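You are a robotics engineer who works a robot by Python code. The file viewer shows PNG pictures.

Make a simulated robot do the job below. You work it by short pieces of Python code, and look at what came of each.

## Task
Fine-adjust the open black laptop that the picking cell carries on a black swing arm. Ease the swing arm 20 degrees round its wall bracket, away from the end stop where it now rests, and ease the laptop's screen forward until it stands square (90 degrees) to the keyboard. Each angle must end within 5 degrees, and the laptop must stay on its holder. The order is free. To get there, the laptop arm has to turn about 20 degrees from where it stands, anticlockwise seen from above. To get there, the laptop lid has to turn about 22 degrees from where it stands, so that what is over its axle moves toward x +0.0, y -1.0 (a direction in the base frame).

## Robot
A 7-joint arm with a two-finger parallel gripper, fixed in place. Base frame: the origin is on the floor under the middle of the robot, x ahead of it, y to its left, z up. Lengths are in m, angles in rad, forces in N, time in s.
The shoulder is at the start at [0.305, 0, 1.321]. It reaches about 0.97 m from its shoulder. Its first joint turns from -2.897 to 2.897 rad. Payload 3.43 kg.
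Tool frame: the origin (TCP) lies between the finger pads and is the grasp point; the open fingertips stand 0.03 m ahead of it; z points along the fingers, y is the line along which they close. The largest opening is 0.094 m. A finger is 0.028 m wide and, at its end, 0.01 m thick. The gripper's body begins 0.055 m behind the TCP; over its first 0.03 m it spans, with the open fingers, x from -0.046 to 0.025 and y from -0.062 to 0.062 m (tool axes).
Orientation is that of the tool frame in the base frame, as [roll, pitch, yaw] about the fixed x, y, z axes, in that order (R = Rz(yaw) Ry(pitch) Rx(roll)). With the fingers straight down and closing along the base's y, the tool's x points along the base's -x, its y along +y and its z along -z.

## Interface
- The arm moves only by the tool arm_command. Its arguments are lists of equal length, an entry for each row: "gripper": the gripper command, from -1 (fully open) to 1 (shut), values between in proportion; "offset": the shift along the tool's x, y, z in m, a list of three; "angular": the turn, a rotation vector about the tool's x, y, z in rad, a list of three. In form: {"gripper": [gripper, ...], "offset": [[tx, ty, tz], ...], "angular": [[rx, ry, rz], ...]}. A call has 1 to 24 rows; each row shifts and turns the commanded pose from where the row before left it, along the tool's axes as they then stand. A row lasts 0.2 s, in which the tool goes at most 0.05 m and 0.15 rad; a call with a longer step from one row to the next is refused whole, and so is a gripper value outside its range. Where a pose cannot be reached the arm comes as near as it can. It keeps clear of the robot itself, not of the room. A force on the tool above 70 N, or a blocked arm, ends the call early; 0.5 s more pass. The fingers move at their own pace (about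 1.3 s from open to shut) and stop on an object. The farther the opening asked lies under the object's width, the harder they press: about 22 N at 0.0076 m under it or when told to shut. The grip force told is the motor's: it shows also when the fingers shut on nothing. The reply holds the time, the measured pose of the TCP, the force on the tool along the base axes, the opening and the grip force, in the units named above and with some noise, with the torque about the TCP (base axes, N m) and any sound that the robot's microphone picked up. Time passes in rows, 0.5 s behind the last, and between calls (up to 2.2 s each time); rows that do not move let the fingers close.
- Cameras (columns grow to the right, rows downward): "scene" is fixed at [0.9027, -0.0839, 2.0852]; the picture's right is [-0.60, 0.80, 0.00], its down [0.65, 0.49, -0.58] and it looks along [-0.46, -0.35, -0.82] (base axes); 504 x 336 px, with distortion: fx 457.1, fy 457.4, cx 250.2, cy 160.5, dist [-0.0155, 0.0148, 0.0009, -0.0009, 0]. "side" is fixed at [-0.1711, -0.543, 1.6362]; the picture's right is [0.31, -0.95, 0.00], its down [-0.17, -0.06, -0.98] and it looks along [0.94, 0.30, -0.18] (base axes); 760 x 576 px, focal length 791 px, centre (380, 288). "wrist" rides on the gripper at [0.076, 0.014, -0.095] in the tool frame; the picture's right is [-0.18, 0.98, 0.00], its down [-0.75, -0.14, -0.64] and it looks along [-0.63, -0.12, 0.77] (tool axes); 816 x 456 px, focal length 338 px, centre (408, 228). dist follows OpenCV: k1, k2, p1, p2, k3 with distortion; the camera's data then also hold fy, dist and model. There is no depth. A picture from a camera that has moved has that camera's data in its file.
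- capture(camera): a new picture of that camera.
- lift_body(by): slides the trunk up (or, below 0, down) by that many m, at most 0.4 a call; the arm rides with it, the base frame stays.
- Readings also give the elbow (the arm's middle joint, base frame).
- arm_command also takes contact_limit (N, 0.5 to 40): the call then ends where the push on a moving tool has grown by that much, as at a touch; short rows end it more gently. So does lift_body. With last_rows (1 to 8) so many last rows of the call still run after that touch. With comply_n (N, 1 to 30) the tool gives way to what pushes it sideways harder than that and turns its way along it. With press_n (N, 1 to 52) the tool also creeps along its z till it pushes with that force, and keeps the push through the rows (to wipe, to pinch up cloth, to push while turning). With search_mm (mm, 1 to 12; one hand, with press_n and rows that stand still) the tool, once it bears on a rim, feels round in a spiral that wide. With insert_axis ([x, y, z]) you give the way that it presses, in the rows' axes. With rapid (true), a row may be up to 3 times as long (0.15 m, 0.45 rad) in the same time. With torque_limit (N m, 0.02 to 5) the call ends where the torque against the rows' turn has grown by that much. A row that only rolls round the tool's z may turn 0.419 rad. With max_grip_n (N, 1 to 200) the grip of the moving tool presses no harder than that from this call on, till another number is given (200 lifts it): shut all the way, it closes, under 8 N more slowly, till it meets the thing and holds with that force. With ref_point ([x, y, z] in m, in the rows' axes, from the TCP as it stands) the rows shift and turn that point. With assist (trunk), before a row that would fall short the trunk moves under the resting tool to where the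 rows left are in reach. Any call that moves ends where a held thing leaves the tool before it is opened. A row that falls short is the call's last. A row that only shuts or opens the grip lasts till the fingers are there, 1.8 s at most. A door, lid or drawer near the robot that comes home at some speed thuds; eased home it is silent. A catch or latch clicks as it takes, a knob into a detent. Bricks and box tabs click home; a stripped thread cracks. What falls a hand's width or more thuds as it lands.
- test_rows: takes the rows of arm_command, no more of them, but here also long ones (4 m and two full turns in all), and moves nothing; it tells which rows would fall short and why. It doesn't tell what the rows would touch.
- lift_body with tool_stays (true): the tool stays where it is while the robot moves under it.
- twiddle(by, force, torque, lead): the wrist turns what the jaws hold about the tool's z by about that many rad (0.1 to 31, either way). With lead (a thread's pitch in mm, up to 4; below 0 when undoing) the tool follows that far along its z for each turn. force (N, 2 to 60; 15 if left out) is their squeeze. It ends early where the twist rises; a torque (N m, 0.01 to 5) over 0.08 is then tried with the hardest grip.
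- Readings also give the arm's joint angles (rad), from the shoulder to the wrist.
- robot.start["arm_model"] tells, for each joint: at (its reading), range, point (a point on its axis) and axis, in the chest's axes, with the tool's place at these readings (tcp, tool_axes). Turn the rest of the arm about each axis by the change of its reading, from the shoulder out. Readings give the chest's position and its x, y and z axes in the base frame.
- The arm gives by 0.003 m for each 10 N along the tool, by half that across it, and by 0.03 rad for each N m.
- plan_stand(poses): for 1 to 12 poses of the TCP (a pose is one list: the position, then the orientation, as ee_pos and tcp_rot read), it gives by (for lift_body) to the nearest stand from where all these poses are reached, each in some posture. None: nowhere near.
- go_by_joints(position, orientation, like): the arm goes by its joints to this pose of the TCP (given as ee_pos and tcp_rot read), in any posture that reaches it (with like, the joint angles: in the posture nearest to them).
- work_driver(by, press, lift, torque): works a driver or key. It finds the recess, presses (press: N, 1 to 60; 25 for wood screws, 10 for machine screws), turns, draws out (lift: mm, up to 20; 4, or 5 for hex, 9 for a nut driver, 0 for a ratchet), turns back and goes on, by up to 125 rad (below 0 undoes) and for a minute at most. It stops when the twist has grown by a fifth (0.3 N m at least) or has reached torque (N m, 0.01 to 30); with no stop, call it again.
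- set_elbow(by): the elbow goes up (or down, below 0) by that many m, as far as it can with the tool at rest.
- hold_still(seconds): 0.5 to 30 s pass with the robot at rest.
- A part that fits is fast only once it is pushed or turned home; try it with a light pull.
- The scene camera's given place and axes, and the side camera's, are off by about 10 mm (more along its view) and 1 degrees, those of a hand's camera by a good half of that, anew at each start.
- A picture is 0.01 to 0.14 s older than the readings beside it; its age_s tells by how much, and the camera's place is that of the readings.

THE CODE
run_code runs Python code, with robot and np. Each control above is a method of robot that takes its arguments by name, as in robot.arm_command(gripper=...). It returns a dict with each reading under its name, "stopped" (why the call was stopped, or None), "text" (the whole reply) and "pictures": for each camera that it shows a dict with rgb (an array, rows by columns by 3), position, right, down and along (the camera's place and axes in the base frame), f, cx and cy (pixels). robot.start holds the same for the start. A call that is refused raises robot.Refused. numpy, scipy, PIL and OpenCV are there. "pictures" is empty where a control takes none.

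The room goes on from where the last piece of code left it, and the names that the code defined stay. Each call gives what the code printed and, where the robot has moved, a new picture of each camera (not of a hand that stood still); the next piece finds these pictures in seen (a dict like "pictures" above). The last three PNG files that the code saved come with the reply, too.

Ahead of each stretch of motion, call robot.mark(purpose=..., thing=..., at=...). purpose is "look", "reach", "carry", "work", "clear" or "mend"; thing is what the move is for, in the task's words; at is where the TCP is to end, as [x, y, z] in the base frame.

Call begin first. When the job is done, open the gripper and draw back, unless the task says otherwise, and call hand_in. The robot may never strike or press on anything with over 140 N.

Request:
begin()

```text
The code runs in /workdir/runs/start0.
t: 0.0
ee_pos: [0.4135, -0.1038, 1.5218]
tcp_rot: [3.142, -0.001, -3.141]
force: [0.9, 0.2, -0.2]
ft_torque: [0.02, 0.03, 0.03]
finger_gap: 0.094
gripper_force: 0.1
joint angles: [-0.419, 2.063, 0.394, 2.147, 0.382, 2.009, 0.784]
elbow: [0.6213, 0.1235, 1.5425]
trunk travel left (down, up): [-0.436, 0.054]
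chest position: [0.3063, 0.0017, 1.32]
chest axes: [[1.0, 0.0004, -0.0014], [-0.0004, 1.0, -0.0003], [0.0014, 0.0003, 1.0]]
at 0 s; pictures: scene, wrist, side
```

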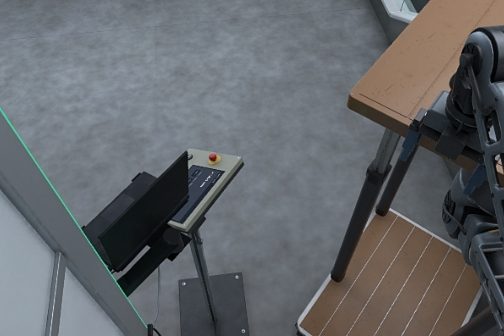

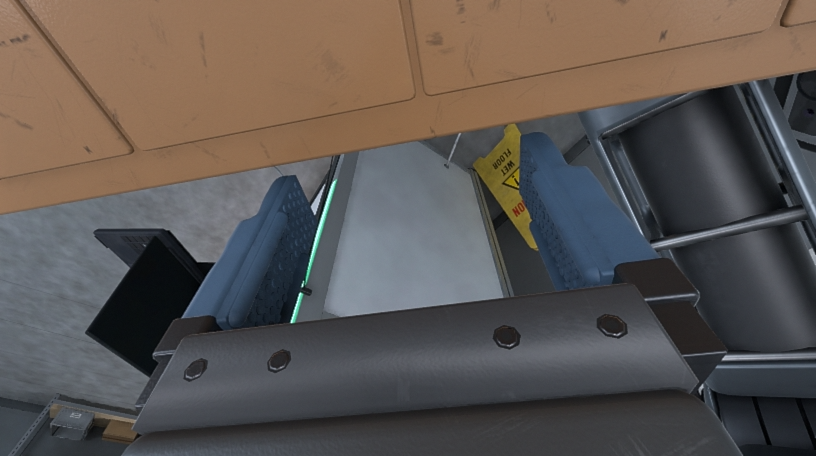

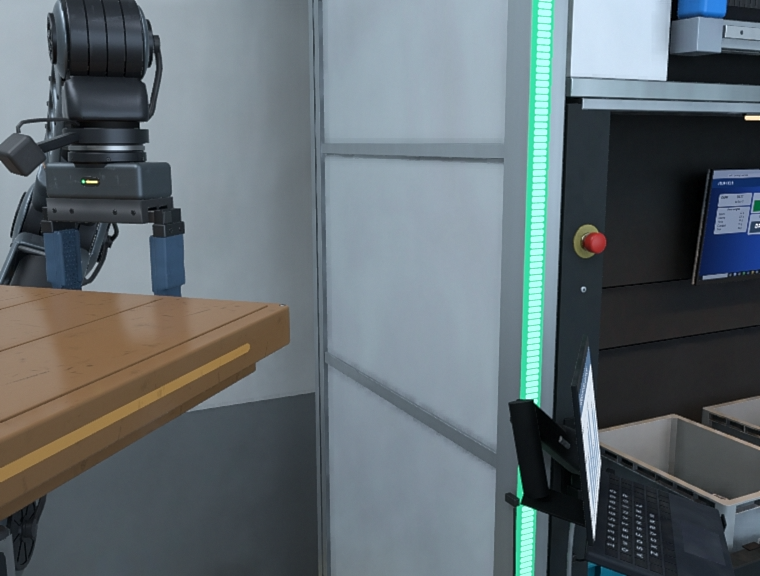

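```python
import numpy as np, cv2
from PIL import Image
S=robot.start
print({k:v for k,v in S.items() if k not in('pictures',)})
for k,p in S['pictures'].items():
    print(k,{a:b for a,b in p.items() if a!='rgb'})
    Image.fromarray(p['rgb']).save(f'{k}0.png')
def crop(p,box,s,name,g=0.6):
    im=p['rgb'] if isinstance(p,dict) else p
    x0,y0,x1,y1=box
    c=im[y0:y1,x0:x1].astype(float)/255
    c=(c**g*255).astype(np.uint8)
    c=cv2.resize(c,None,fx=s,fy=s,interpolation=cv2.INTER_CUBIC)
    Image.fromarray(c).save(name)
P0=S['pictures']
crop(P0['scene'],(60,130,260,336),5,'a.png')
crop(P0['side'],(480,320,760,576),4,'b.png')
crop(P0['wrist'],(60,200,330,400),4,'c.png')
```

```text
{'stopped': None, 'text': 't: 0.0\nee_pos: [0.4135, -0.1038, 1.5218]\ntcp_rot: [3.142, -0.001, -3.141]\nforce: [0.9, 0.2, -0.2]\nft_torque: [0.02, 0.03, 0.03]\nfinger_gap: 0.094\ngripper_force: 0.1\njoint angles: [-0.419, 2.063, 0.394, 2.147, 0.382, 2.009, 0.784]\nelbow: [0.6213, 0.1235, 1.5425]\ntrunk travel left (down, up): [-0.436, 0.054]\nchest position: [0.3063, 0.0017, 1.32]\nchest axes: [[1.0, 0.0004, -0.0014], [-0.0004, 1.0, -0.0003], [0.0014, 0.0003, 1.0]]', 't': 0.0, 'ee_pos': [0.4135, -0.1038, 1.5218], 'tcp_rot': [3.142, -0.001, -3.141], 'force': [0.9, 0.2, -0.2], 'ft_torque': [0.02, 0.03, 0.03], 'finger_gap': 0.094, 'gripper_force': 0.1, 'joint angles': [-0.419, 2.063, 0.394, 2.147, 0.382, 2.009, 0.784], 'elbow': [0.6213, 0.1235, 1.5425], 'trunk travel left (down, up)': [-0.436, 0.054], 'chest position': [0.3063, 0.0017, 1.32], 'chest axes': [[1.0, 0.0004, -0.0014], [-0.0004, 1.0, -0.0003], [0.0014, 0.0003, 1.0]], 'arm_model': {'at': [-0.41975, 2.06385, 0.39392, 2.14675, 0.3831, 2.00922, 0.78313], 'range': [[-2.86234, 2.86234], [-1.46608, 2.16421], [-2.56563, 2.56563], [0.03491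, 2.56563], [-2.86234, 2.86234], [-2.00713, 2.00713], [-3.00197, 3.00197]], 'point': [[-0.002, -0.0004, 0.1013], [-0.0018, -0.0003, 0.0013], [0.0953, 0.043, 0.0586], [0.3124, 0.1236, 0.2241], [0.2602, 0.051, 0.3053], [0.1042, -0.1042, 0.4082], [0.1043, -0.1042, 0.3382]], 'axis': [[0.0014, 0.0003, -1.0], [0.4075, -0.9132, 0.0003], [0.8038, 0.3589, 0.4745], [0.5427, -0.7691, -0.3376], [-0.6422, -0.639, 0.4234], [0.7057, -0.7085, 0.0011], [0.0016, 0.0001, -1.0]], 'slides': [False, False, False, False, False, False, False], 'tcp': [0.1045, -0.1042, 0.2032], 'tool_axes': [[-1.0, -0.0003, -0.0016], [-0.0003, 1.0, 0.0001], [0.0016, 0.0001, -1.0]]}}
scene {'position': array([ 0.9027, -0.0839,  2.0852]), 'right': array([-0.602 ,  0.7985,  0.    ]), 'down': array([ 0.6515,  0.4911, -0.5782]), 'along': array([-0.4617, -0.3481, -0.8159]), 'f': 457.1, 'cx': 250.2, 'cy': 160.5, 'fy': 457.4, 'dist': array([-0.0155,  0.0148,  0.0009, -0.0009,  0.    ]), 'model': 'radial', 'age_s': 0.022}
wrist {'position': array([ 0.3394, -0.0901,  1.6176]), 'right': array([1.846e-01, 9.828e-01, 7.000e-04]), 'down': array([ 0.7547, -0.1422,  0.6405]), 'along': array([ 0.6295, -0.1177, -0.768 ]), 'f': 338.5, 'cx': 408.0, 'cy': 228.0, 'age_s': 0.041}
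side {'position': array([-0.1711, -0.543 ,  1.6362]), 'right': array([ 0.3085, -0.9512,  0.    ]), 'down': array([-0.1725, -0.056 , -0.9834]), 'along': array([ 0.9354,  0.3034, -0.1814]), 'f': 791.3, 'cx': 380.0, 'cy': 288.0, 'age_s': 0.019}
at 0 s; pictures: a.png, b.png, c.png
```

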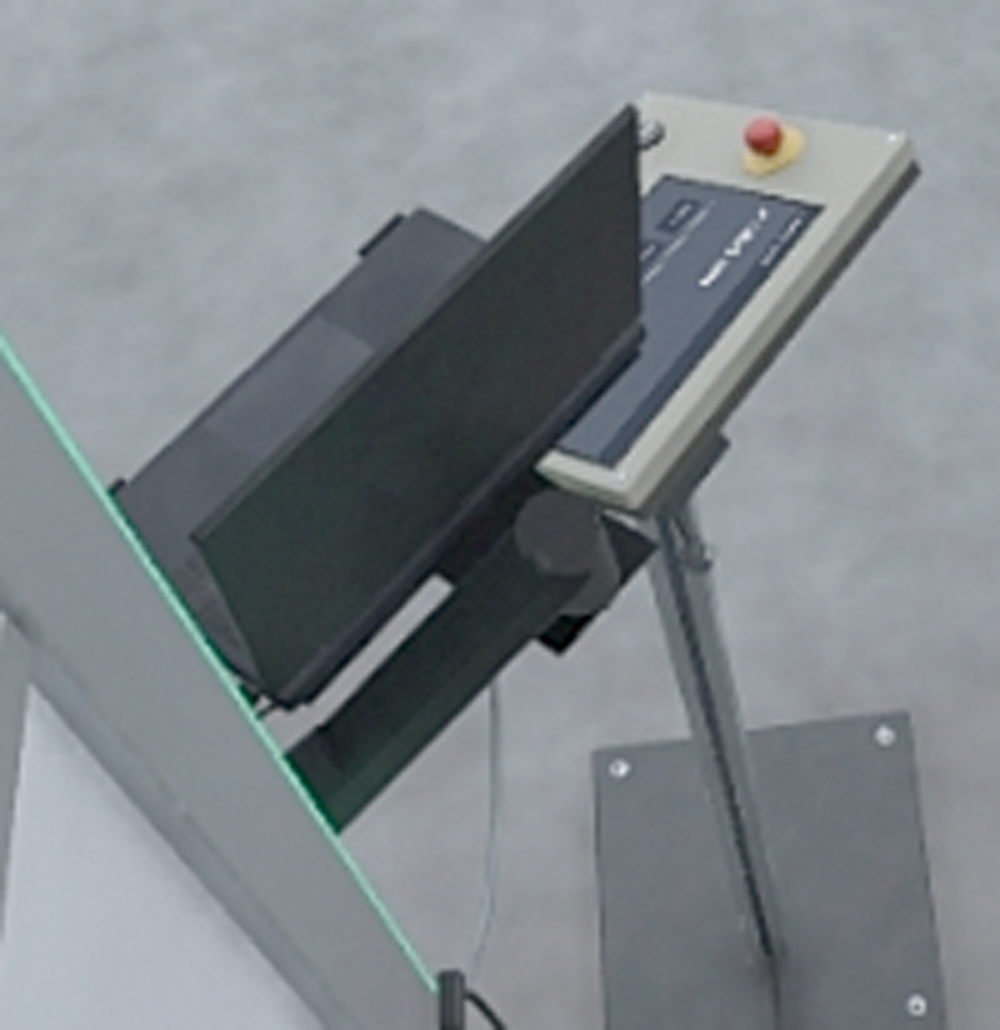

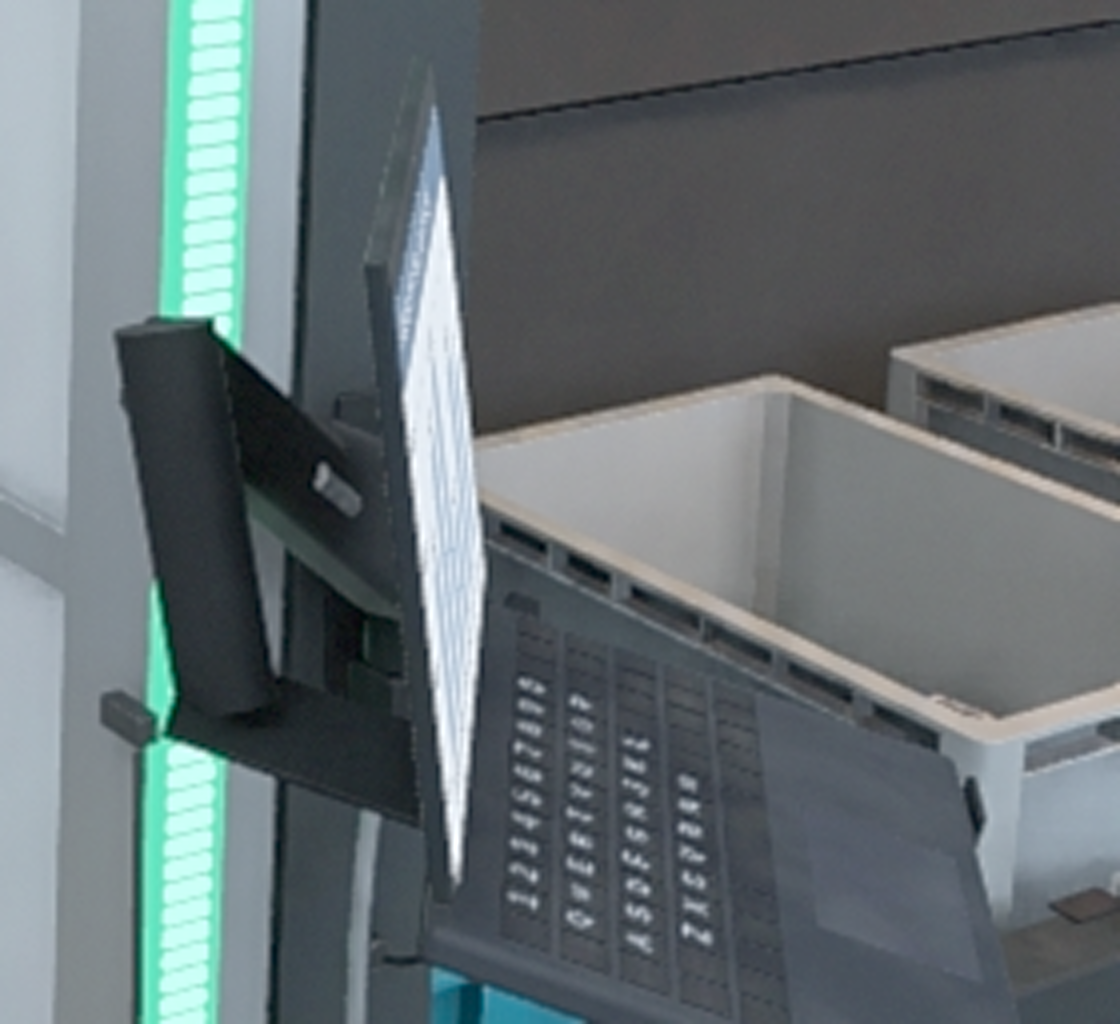

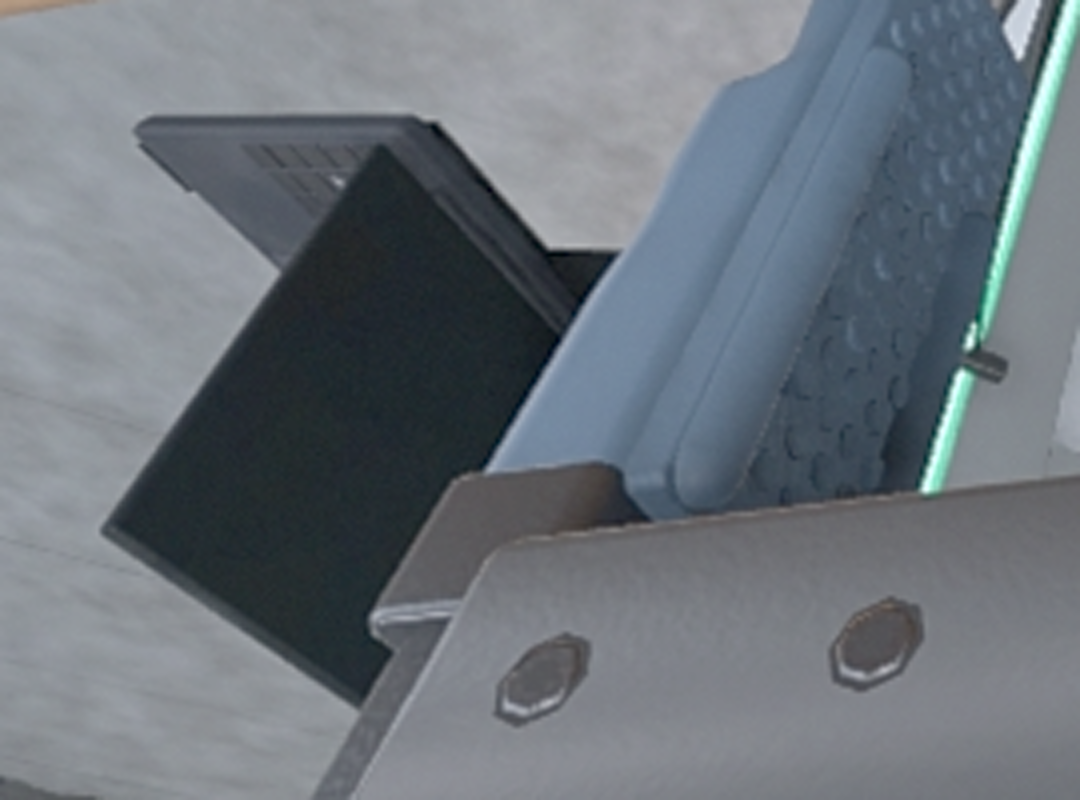

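```python
from scipy.spatial.transform import Rotation as Rot
from scipy.optimize import least_squares
def cap(cam,n=6):
    ps=[robot.capture(camera=cam)['pictures'][cam] for i in range(n)]
    p=dict(ps[-1]); p['rgb']=np.mean([q['rgb'].astype(float) for q in ps],0)
    for k in ('position','right','down','along'): p[k]=np.mean([q[k] for q in ps],0)
    return p
def Rc(p): return np.array([p['right'],p['down'],p['along']])
def ray(p,uv):
    K=np.array([[p['f'],0,p['cx']],[0,p.get('fy',p['f']),p['cy']],[0,0,1]])
    d=np.array(p.get('dist',np.zeros(5)),float)
    x=cv2.undistortPoints(np.array([[uv]],float),K,d)[0,0]
    v=Rc(p).T@np.array([x[0],x[1],1]); return np.array(p['position']),v/np.linalg.norm(v)
def proj(p,X):
    X=np.atleast_2d(X); c=(X-p['position'])@Rc(p).T
    x=c[:,0]/c[:,2];y=c[:,1]/c[:,2]
    if 'dist' in p:
        k1,k2,p1,p2,k3=p['dist'];r2=x*x+y*y;s=1+k1*r2+k2*r2*r2+k3*r2**3
        x,y=x*s+2*p1*x*y+p2*(r2+2*x*x),y*s+p1*(r2+2*y*y)+2*p2*x*y
    return np.c_[x*p['f']+p['cx'],y*p.get('fy',p['f'])+p['cy']]
def tri(*obs):
    A=np.zeros((3,3));b=np.zeros(3)
    for p,uv in obs:
        o,v=ray(p,uv);M=np.eye(3)-np.outer(v,v);A+=M;b+=M@o
    X=np.linalg.solve(A,b)
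    return X.round(4),[ (proj(p,X)[0]-uv).round(1).tolist() for p,uv in obs]
def onplane(p,uv,ax,val):
    o,v=ray(p,uv);return (o+v*(val-o[ax])/v[ax]).round(4)
A0={c:cap(c,8) for c in ('scene','side','wrist')}
def gcrop(p,box,s,name,g=0.6,step=10,pts=None,lines=None,gain=1):
    im=p['rgb'];x0,y0,x1,y1=box
    c=np.clip(im[y0:y1,x0:x1].astype(float)/255*gain,0,1)
    c=cv2.resize(c**g*255,None,fx=s,fy=s,interpolation=cv2.INTER_CUBIC).clip(0,255).astype(np.uint8)
    T=lambda u,v:(int(round((u-x0+.5)*s)),int(round((v-y0+.5)*s)))
    for u in range((x0//step+1)*step,x1,step):
        a=T(u,y0)[0];cv2.line(c,(a,0),(a,8),(255,255,0),1);cv2.putText(c,str(u),(a-12,20),0,.35,(255,255,0))
    for v in range((y0//step+1)*step,y1,step):
        a=T(x0,v)[1];cv2.line(c,(0,a),(8,a),(255,255,0),1);cv2.putText(c,str(v),(10,a+4),0,.35,(255,255,0))
    if pts is not None:
        for q in proj(p,pts): cv2.circle(c,T(*q),3,(255,0,0),1)
    if lines is not None:
        for L in lines:
            q=proj(p,np.array(L))
            for i in range(len(q)-1): cv2.line(c,T(*q[i]),T(*q[i+1]),(255,60,60),1,cv2.LINE_AA)
    Image.fromarray(c).save(name)
gcrop(A0['scene'],(70,140,210,310),7,'a.png',g=.55,gain=1.5)
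gcrop(A0['side'],(495,325,755,576),4,'b.png',g=.55,gain=1.5)
gcrop(A0['wrist'],(70,210,240,390),6,'c.png',g=.55,gain=1.5)
sc,sd,wr=A0['scene'],A0['side'],A0['wrist']
print('lid top near',tri((sc,(187,151)),(sd,(571,386)),(wr,(85.5,332))))
print('lid top far',tri((sc,(99,237.5)),(sd,(584,334.5))))
print('cyl top',tri((sc,(171,236)),(sd,(521,402))))
print('base front near',tri((sc,(143,171.5)),(wr,(95,230))))
```

```text
lid top near (array([ 0.5784, -0.4844,  1.4094]), [[-4.6, 0.2], [-8.3, -3.8], [-3.4, -6.2]])
lid top far (array([ 0.7893, -0.4854,  1.4046]), [[-3.0, -2.0], [-4.5, 2.2]])
cyl top (array([ 0.6999, -0.4225,  1.3417]), [[-3.6, -2.0], [-6.2, 2.0]])
base front near (array([ 0.5834, -0.6325,  1.2146]), [[0.1, 0.3], [-0.7, 0.0]])
at 0 s; pictures: a.png, b.png, c.png
```

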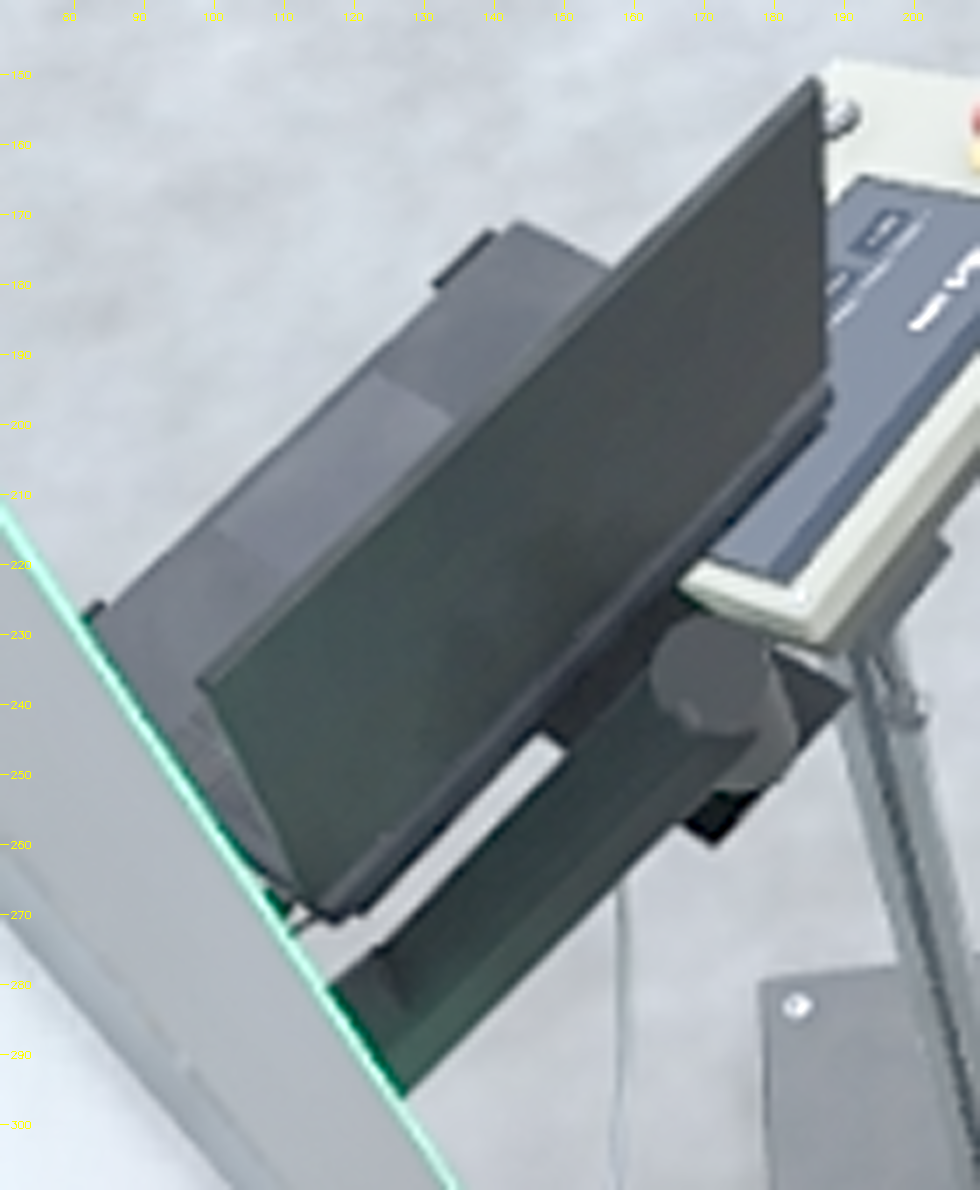

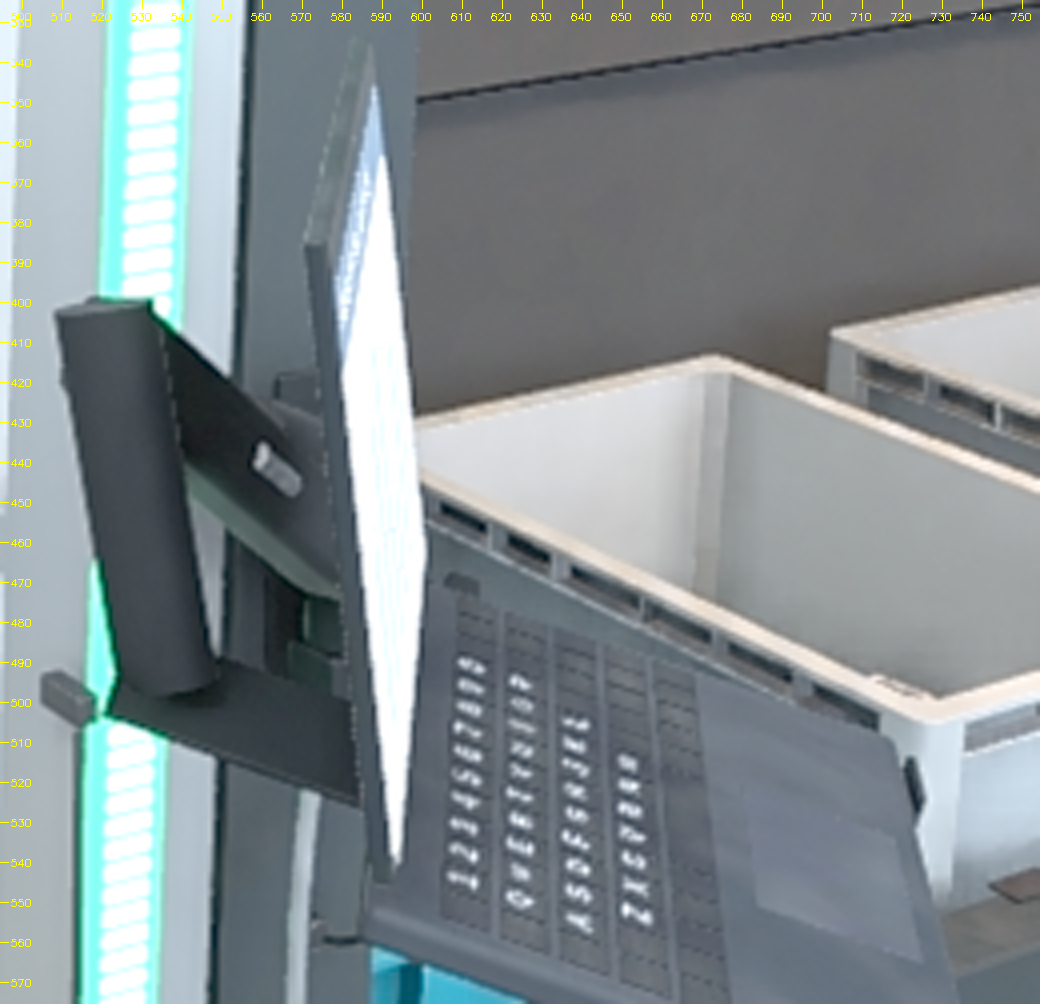

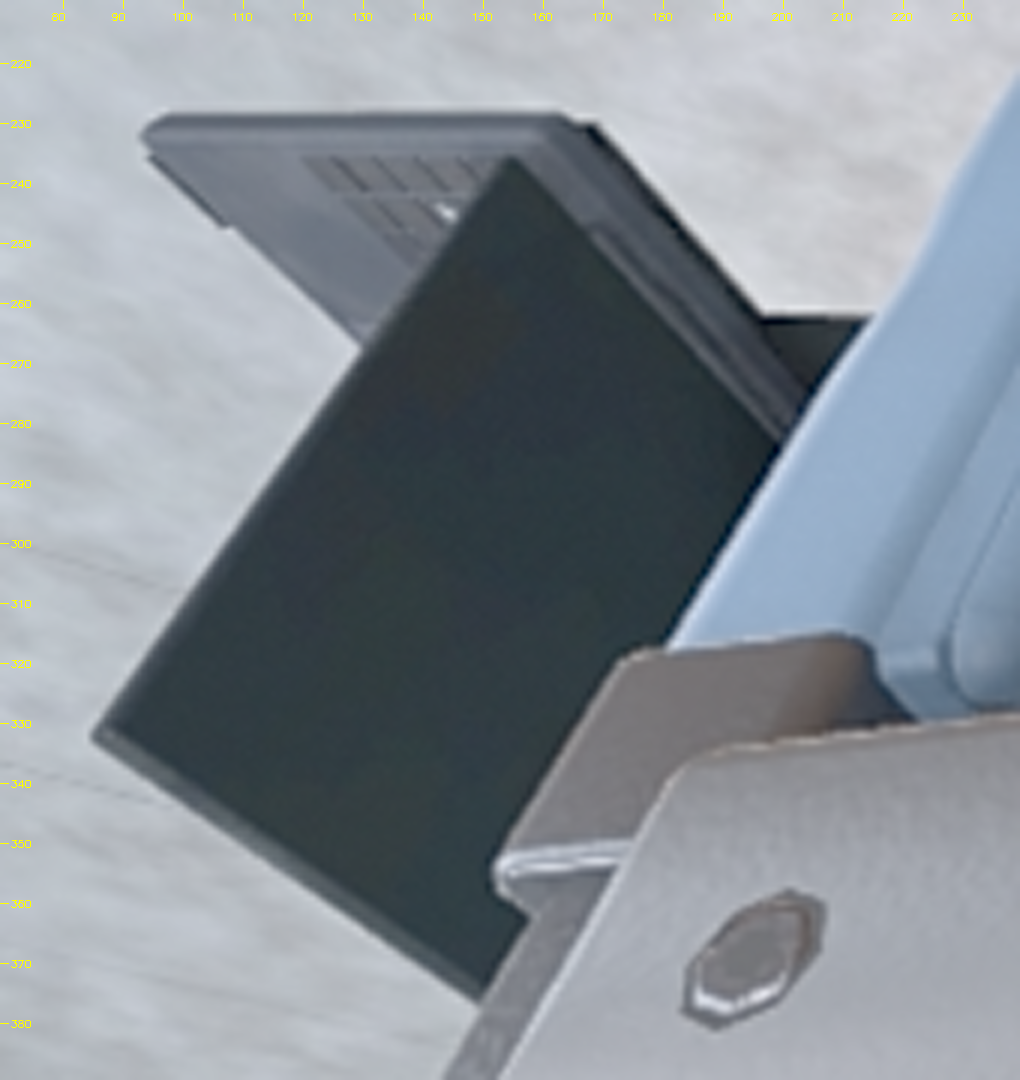

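```python
gcrop(sc,(0,0,504,336),3,'a.png',g=.7,step=20)
gcrop(sd,(500,380,620,540),8,'b.png',g=.5,gain=2.5)
gcrop(wr,(0,0,816,456),2,'c.png',g=.7,step=40)
print('small black',tri((sc,(150,325)),(sd,(507,495)),(wr,(310,292))))
```

```text
small black (array([ 0.8243, -0.3914,  1.1739]), [[-2.0, 2.9], [-5.5, -2.3], [-4.8, -2.1]])
at 0 s; pictures: a.png, b.png, c.png
```

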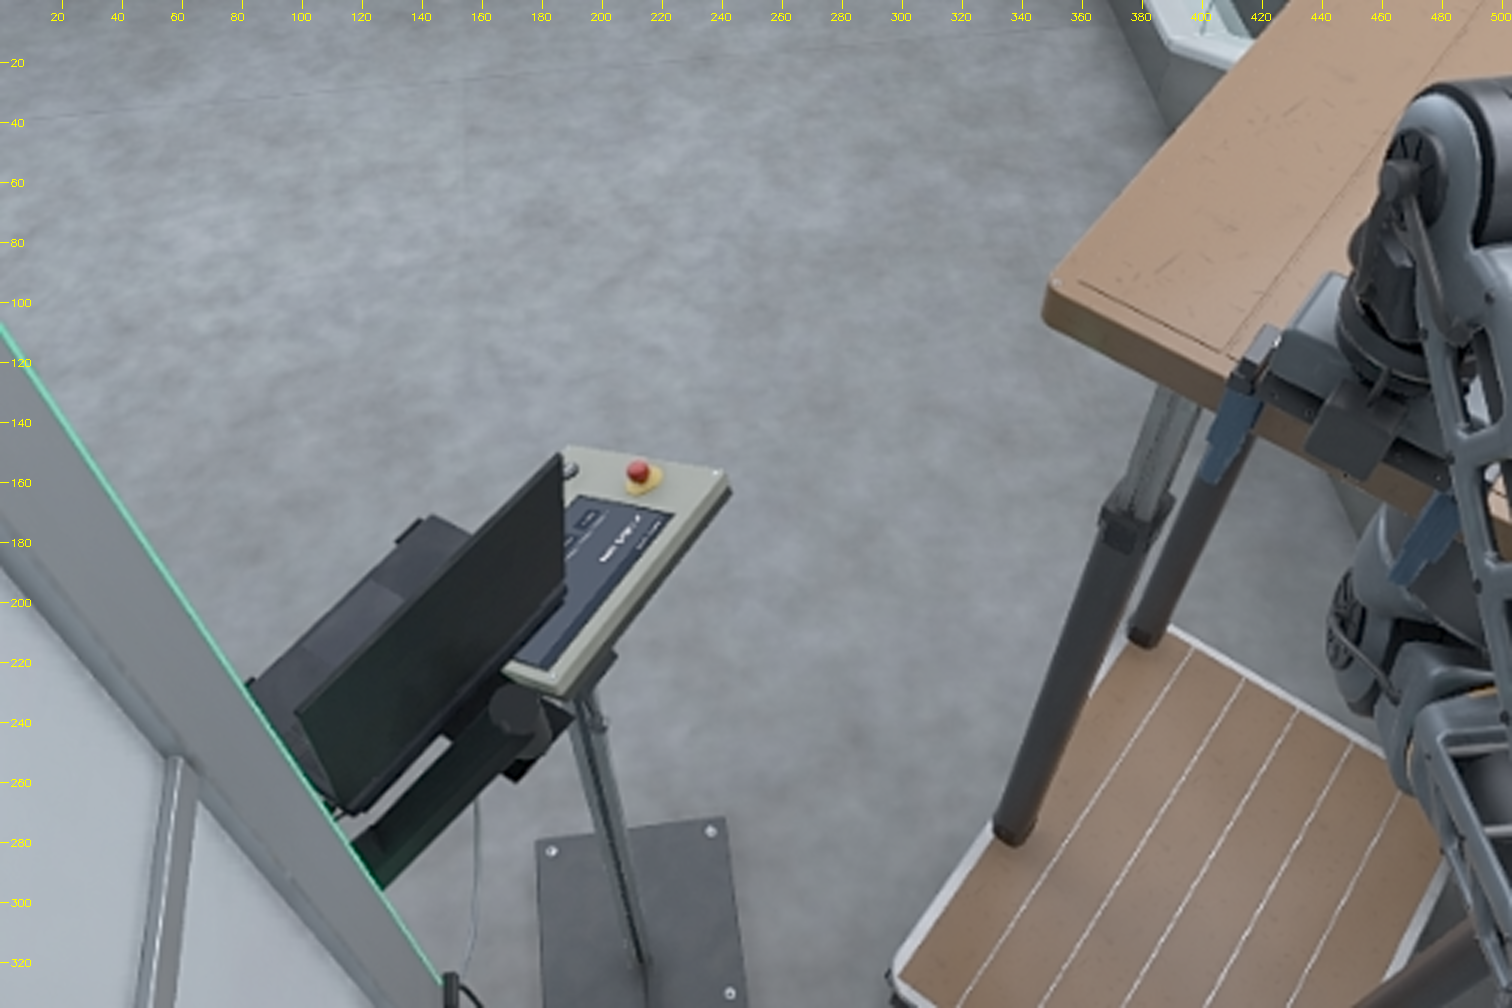

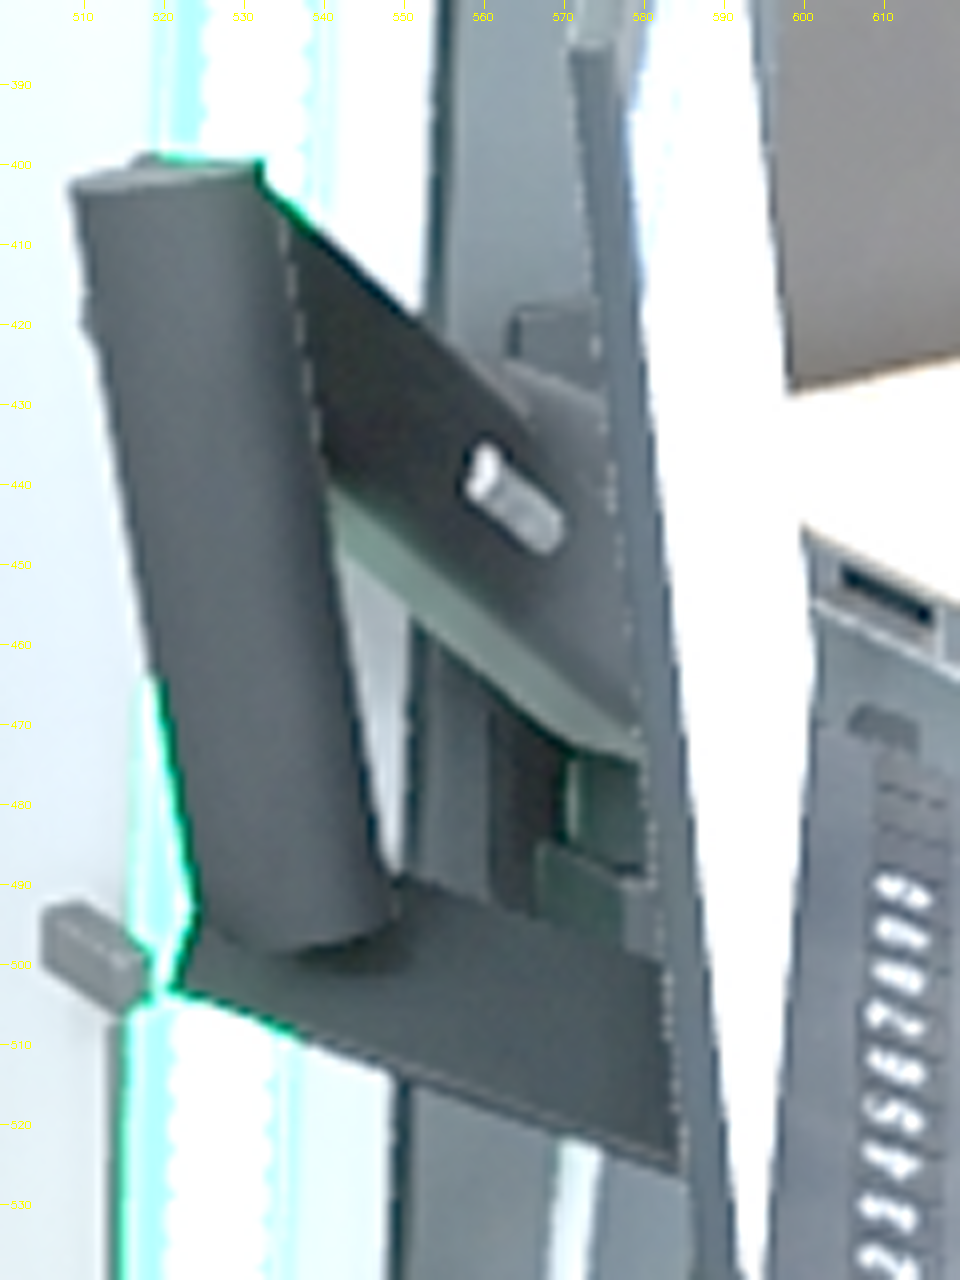

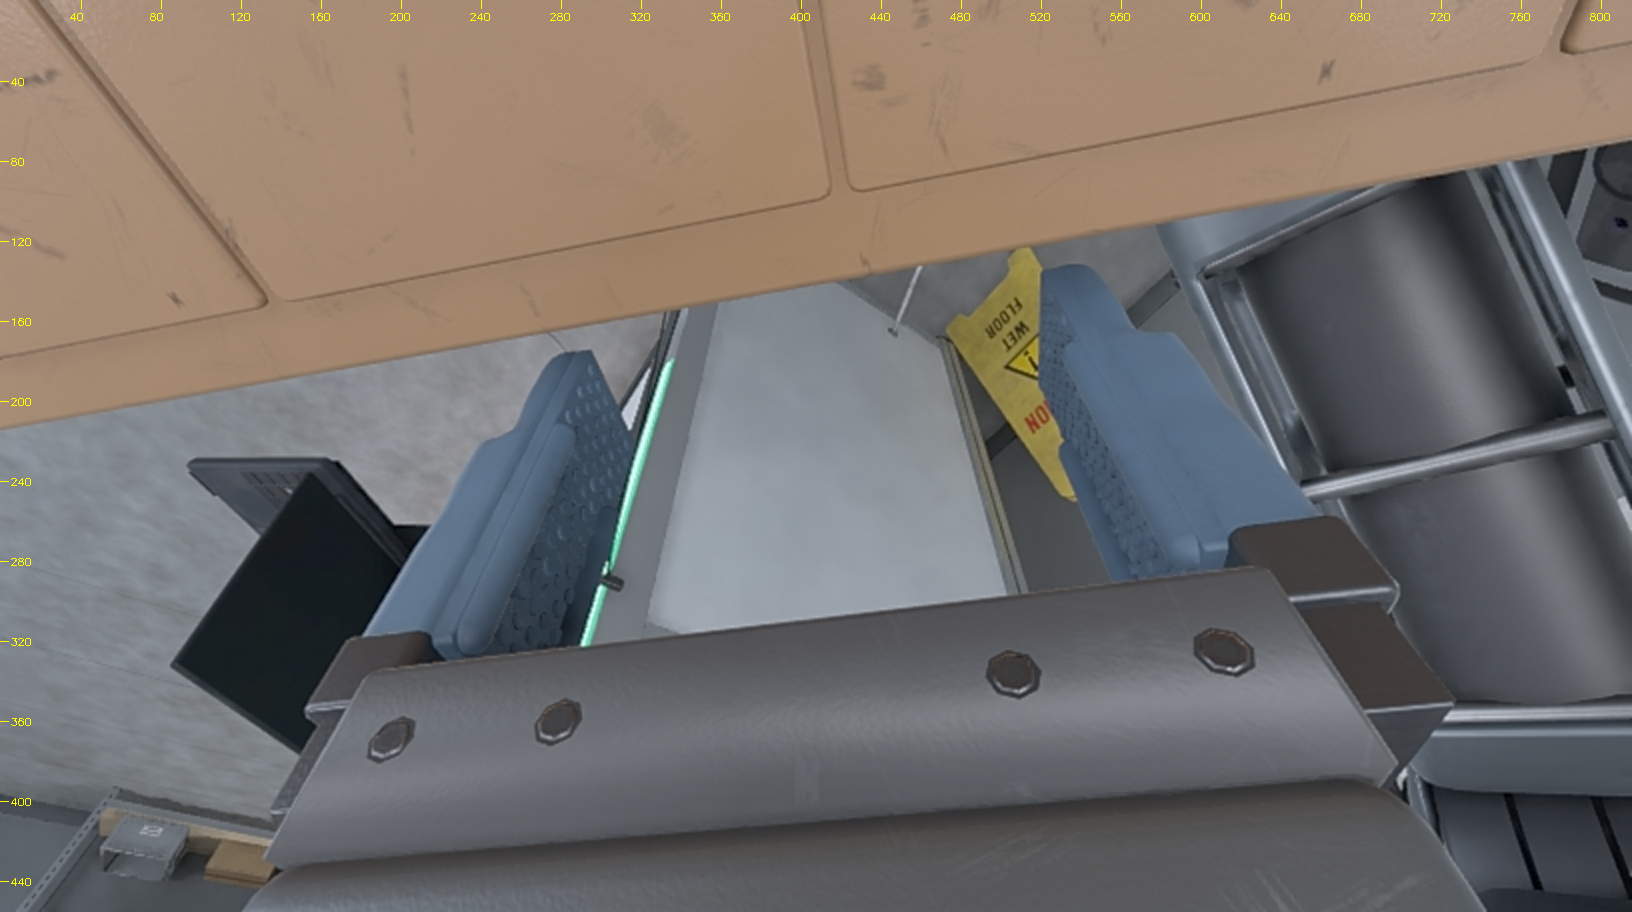

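```python
Rdown=np.array([[-1,0,0],[0,1,0],[0,0,-1.]])
def ori(tilt,yaw=0): # tilt: fingers lean toward -y
    return Rot.from_euler('z',yaw,degrees=True).as_matrix()@Rot.from_euler('x',-tilt,degrees=True).as_matrix()@Rdown
print(ori(20)[:,2])
last=S
def pose(r): return np.array(r['ee_pos']),Rot.from_euler('xyz',r['tcp_rot']).as_matrix()
def rows(poses,grip,start=None):
    p,R=start if start is not None else pose(last)
    off=[];ang=[]
    for q,Q in poses:
        off.append((R.T@(q-p)).tolist());ang.append(Rot.from_matrix(R.T@Q).as_rotvec().tolist());p,R=q,Q
    g=list(map(float,grip)) if np.ndim(grip) else [float(grip)]*len(off)
    return dict(gripper=g,offset=off,angular=ang)
def seg(a,b,n,ease=True):
    (p,R),(q,Q)=a,b;w=Rot.from_matrix(R.T@Q).as_rotvec();out=[]
    for i in range(1,n+1):
        s=i/n
        if ease:s=(1-np.cos(np.pi*s))/2
        out.append((p+(np.array(q)-p)*s,R@Rot.from_rotvec(w*s).as_matrix()))
    return out
W1=(np.array([0.63,-0.39,1.48]),ori(12))
plan=[W1,(np.array([0.69,-0.45,1.42]),ori(20)),(np.array([0.69,-0.52,1.41]),ori(20)),(np.array([0.70,-0.37,1.40]),ori(20)),(np.array([0.70,-0.37,1.345]),ori(20)),(np.array([0.70,-0.46,1.345]),ori(20,20))]
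print(robot.test_rows(**rows(plan,-1))['text'])
print(robot.test_rows(**rows(seg(pose(S),W1,13),-1))['text'])
print('top corner',tri((sc,(352,94)),(sd,(283,305))))
```

```text
[ 0.         -0.34202014 -0.93969262]
every row is in reach
every row is in reach
top corner (array([ 0.3678, -0.2805,  1.514 ]), [[-5.4, -0.6], [-12.0, -0.7]])
at 0 s; pictures: scene, wrist, side
```

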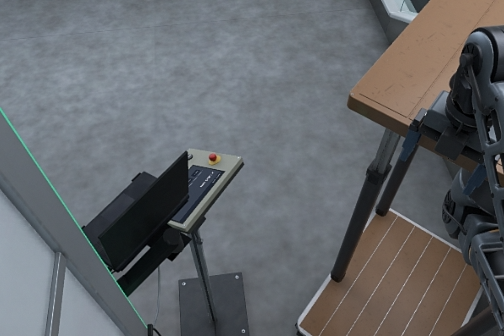

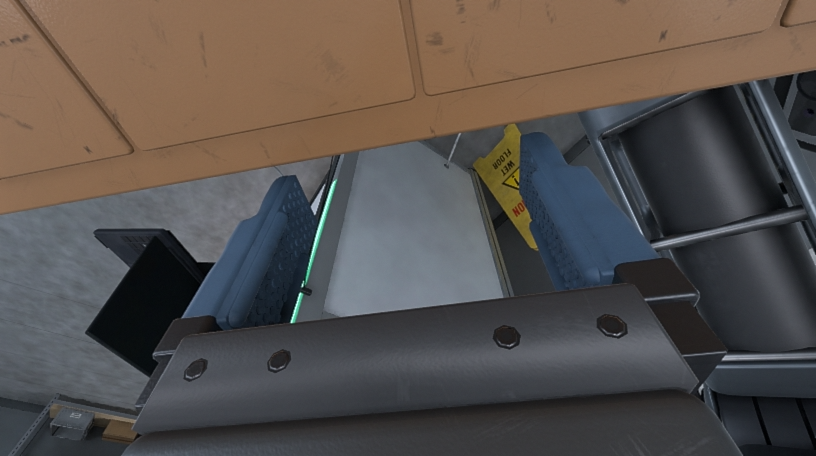

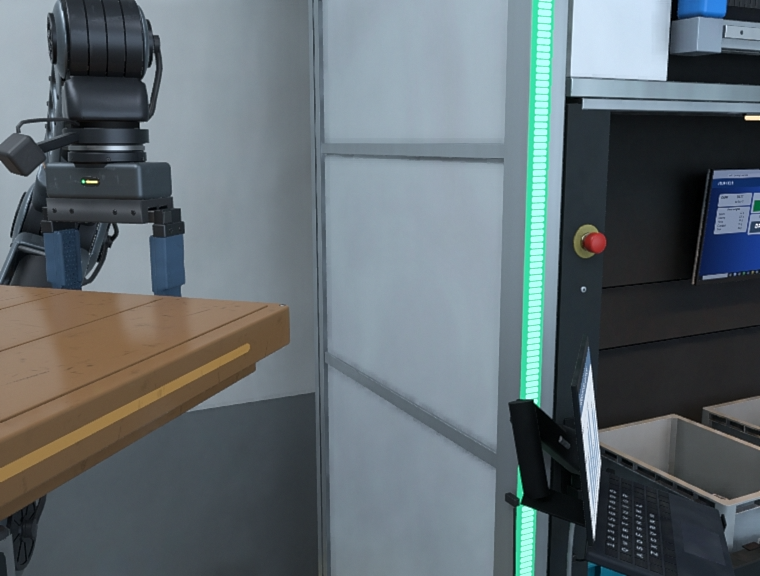

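```python
robot.mark(purpose="reach",thing="laptop lid",at=W1[0].tolist())
last=robot.arm_command(**rows(seg(pose(S),W1,13),-1));print(last['text'])
A1={c:cap(c,8) for c in ('scene','side','wrist')};L1=last
gcrop(A1['wrist'],(0,0,816,456),2,'c.png',g=.6,step=40,gain=1.3)
```

```text
t: 3.8
ee_pos: [0.6287, -0.3886, 1.482]
tcp_rot: [-2.93, -0.003, 3.141]
force: [-0.5, 0.9, 0.3]
ft_torque: [-0.04, 0.03, 0.04]
finger_gap: 0.094
gripper_force: 0.1
joint angles: [0.03, 1.963, 1.014, 1.566, 1.175, 1.878, 1.339]
elbow: [0.6692, -0.0462, 1.4962]
joints allow a turn about the tool's z of: [1.571, -0.873]
trunk travel left (down, up): [-0.436, 0.054]
chest position: [0.3071, 0.0002, 1.3206]
chest axes: [[1.0, 0.0, -0.0016], [0.0, 1.0, 0.0002], [0.0016, -0.0002, 1.0]]
at 4 s; pictures: scene, wrist, side, c.png
```

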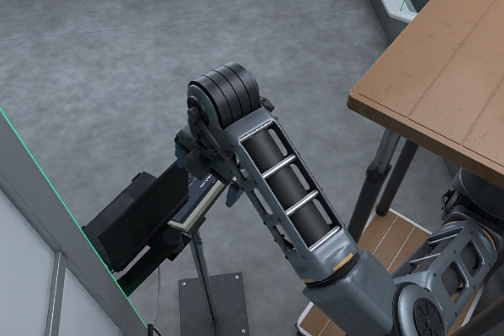

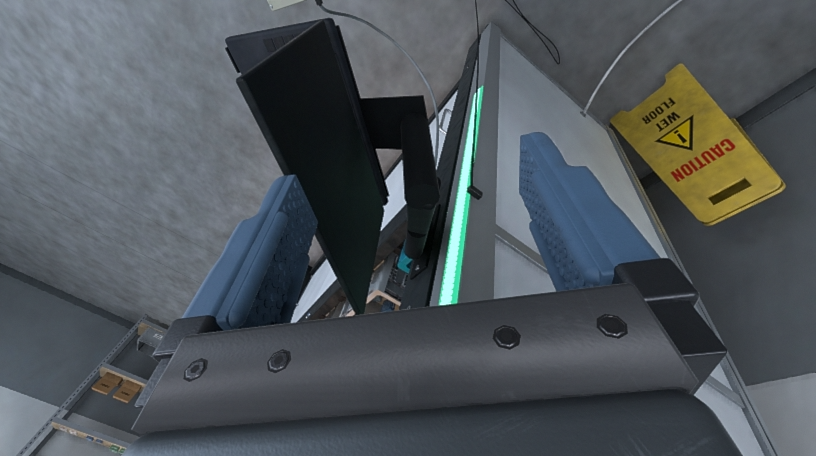

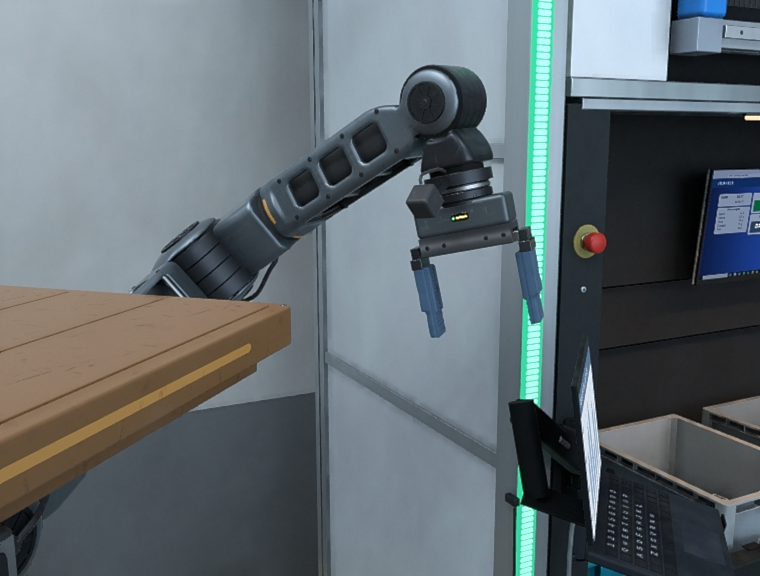

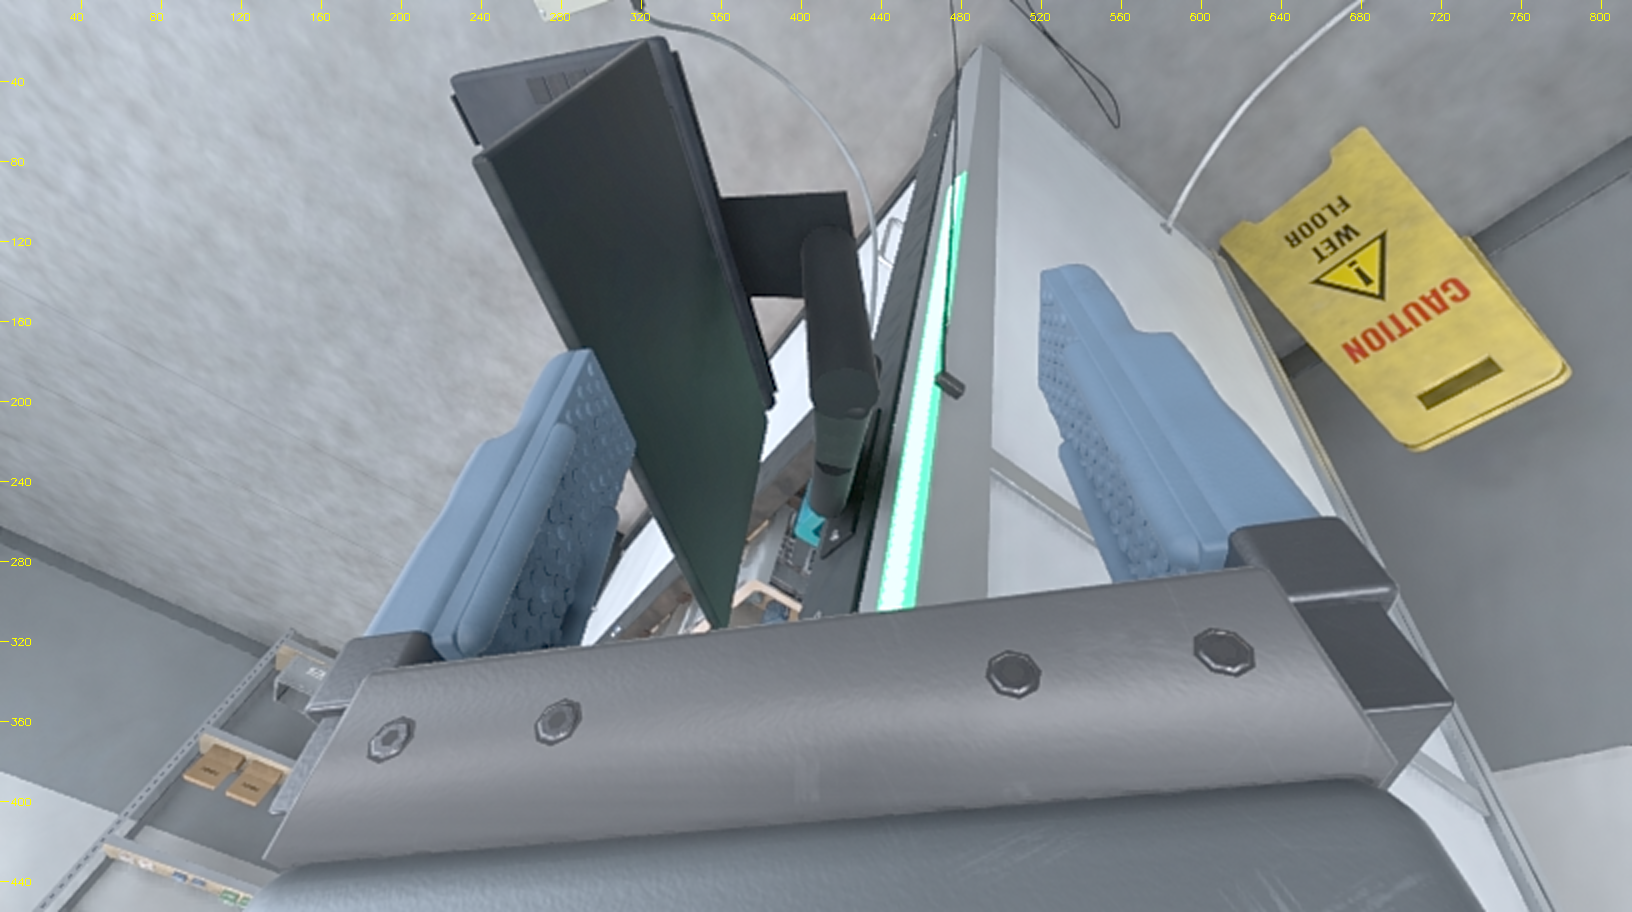

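```python
w1=A1['wrist']
gcrop(w1,(215,5,365,105),8,'a.png',g=.55,gain=2.2)
gcrop(w1,(345,85,495,325),6,'b.png',g=.55,gain=2.8)
gcrop(A1['side'],(395,180,565,350),7,'c.png',g=.7,gain=1.2,pts=[pose(L1)[0]+pose(L1)[1]@np.array([x,y,.03]) for x in(-.008,.008) for y in (-.047,.047,-.057,.057)])
```

```text
at 4 s; pictures: a.png, b.png, c.png
```

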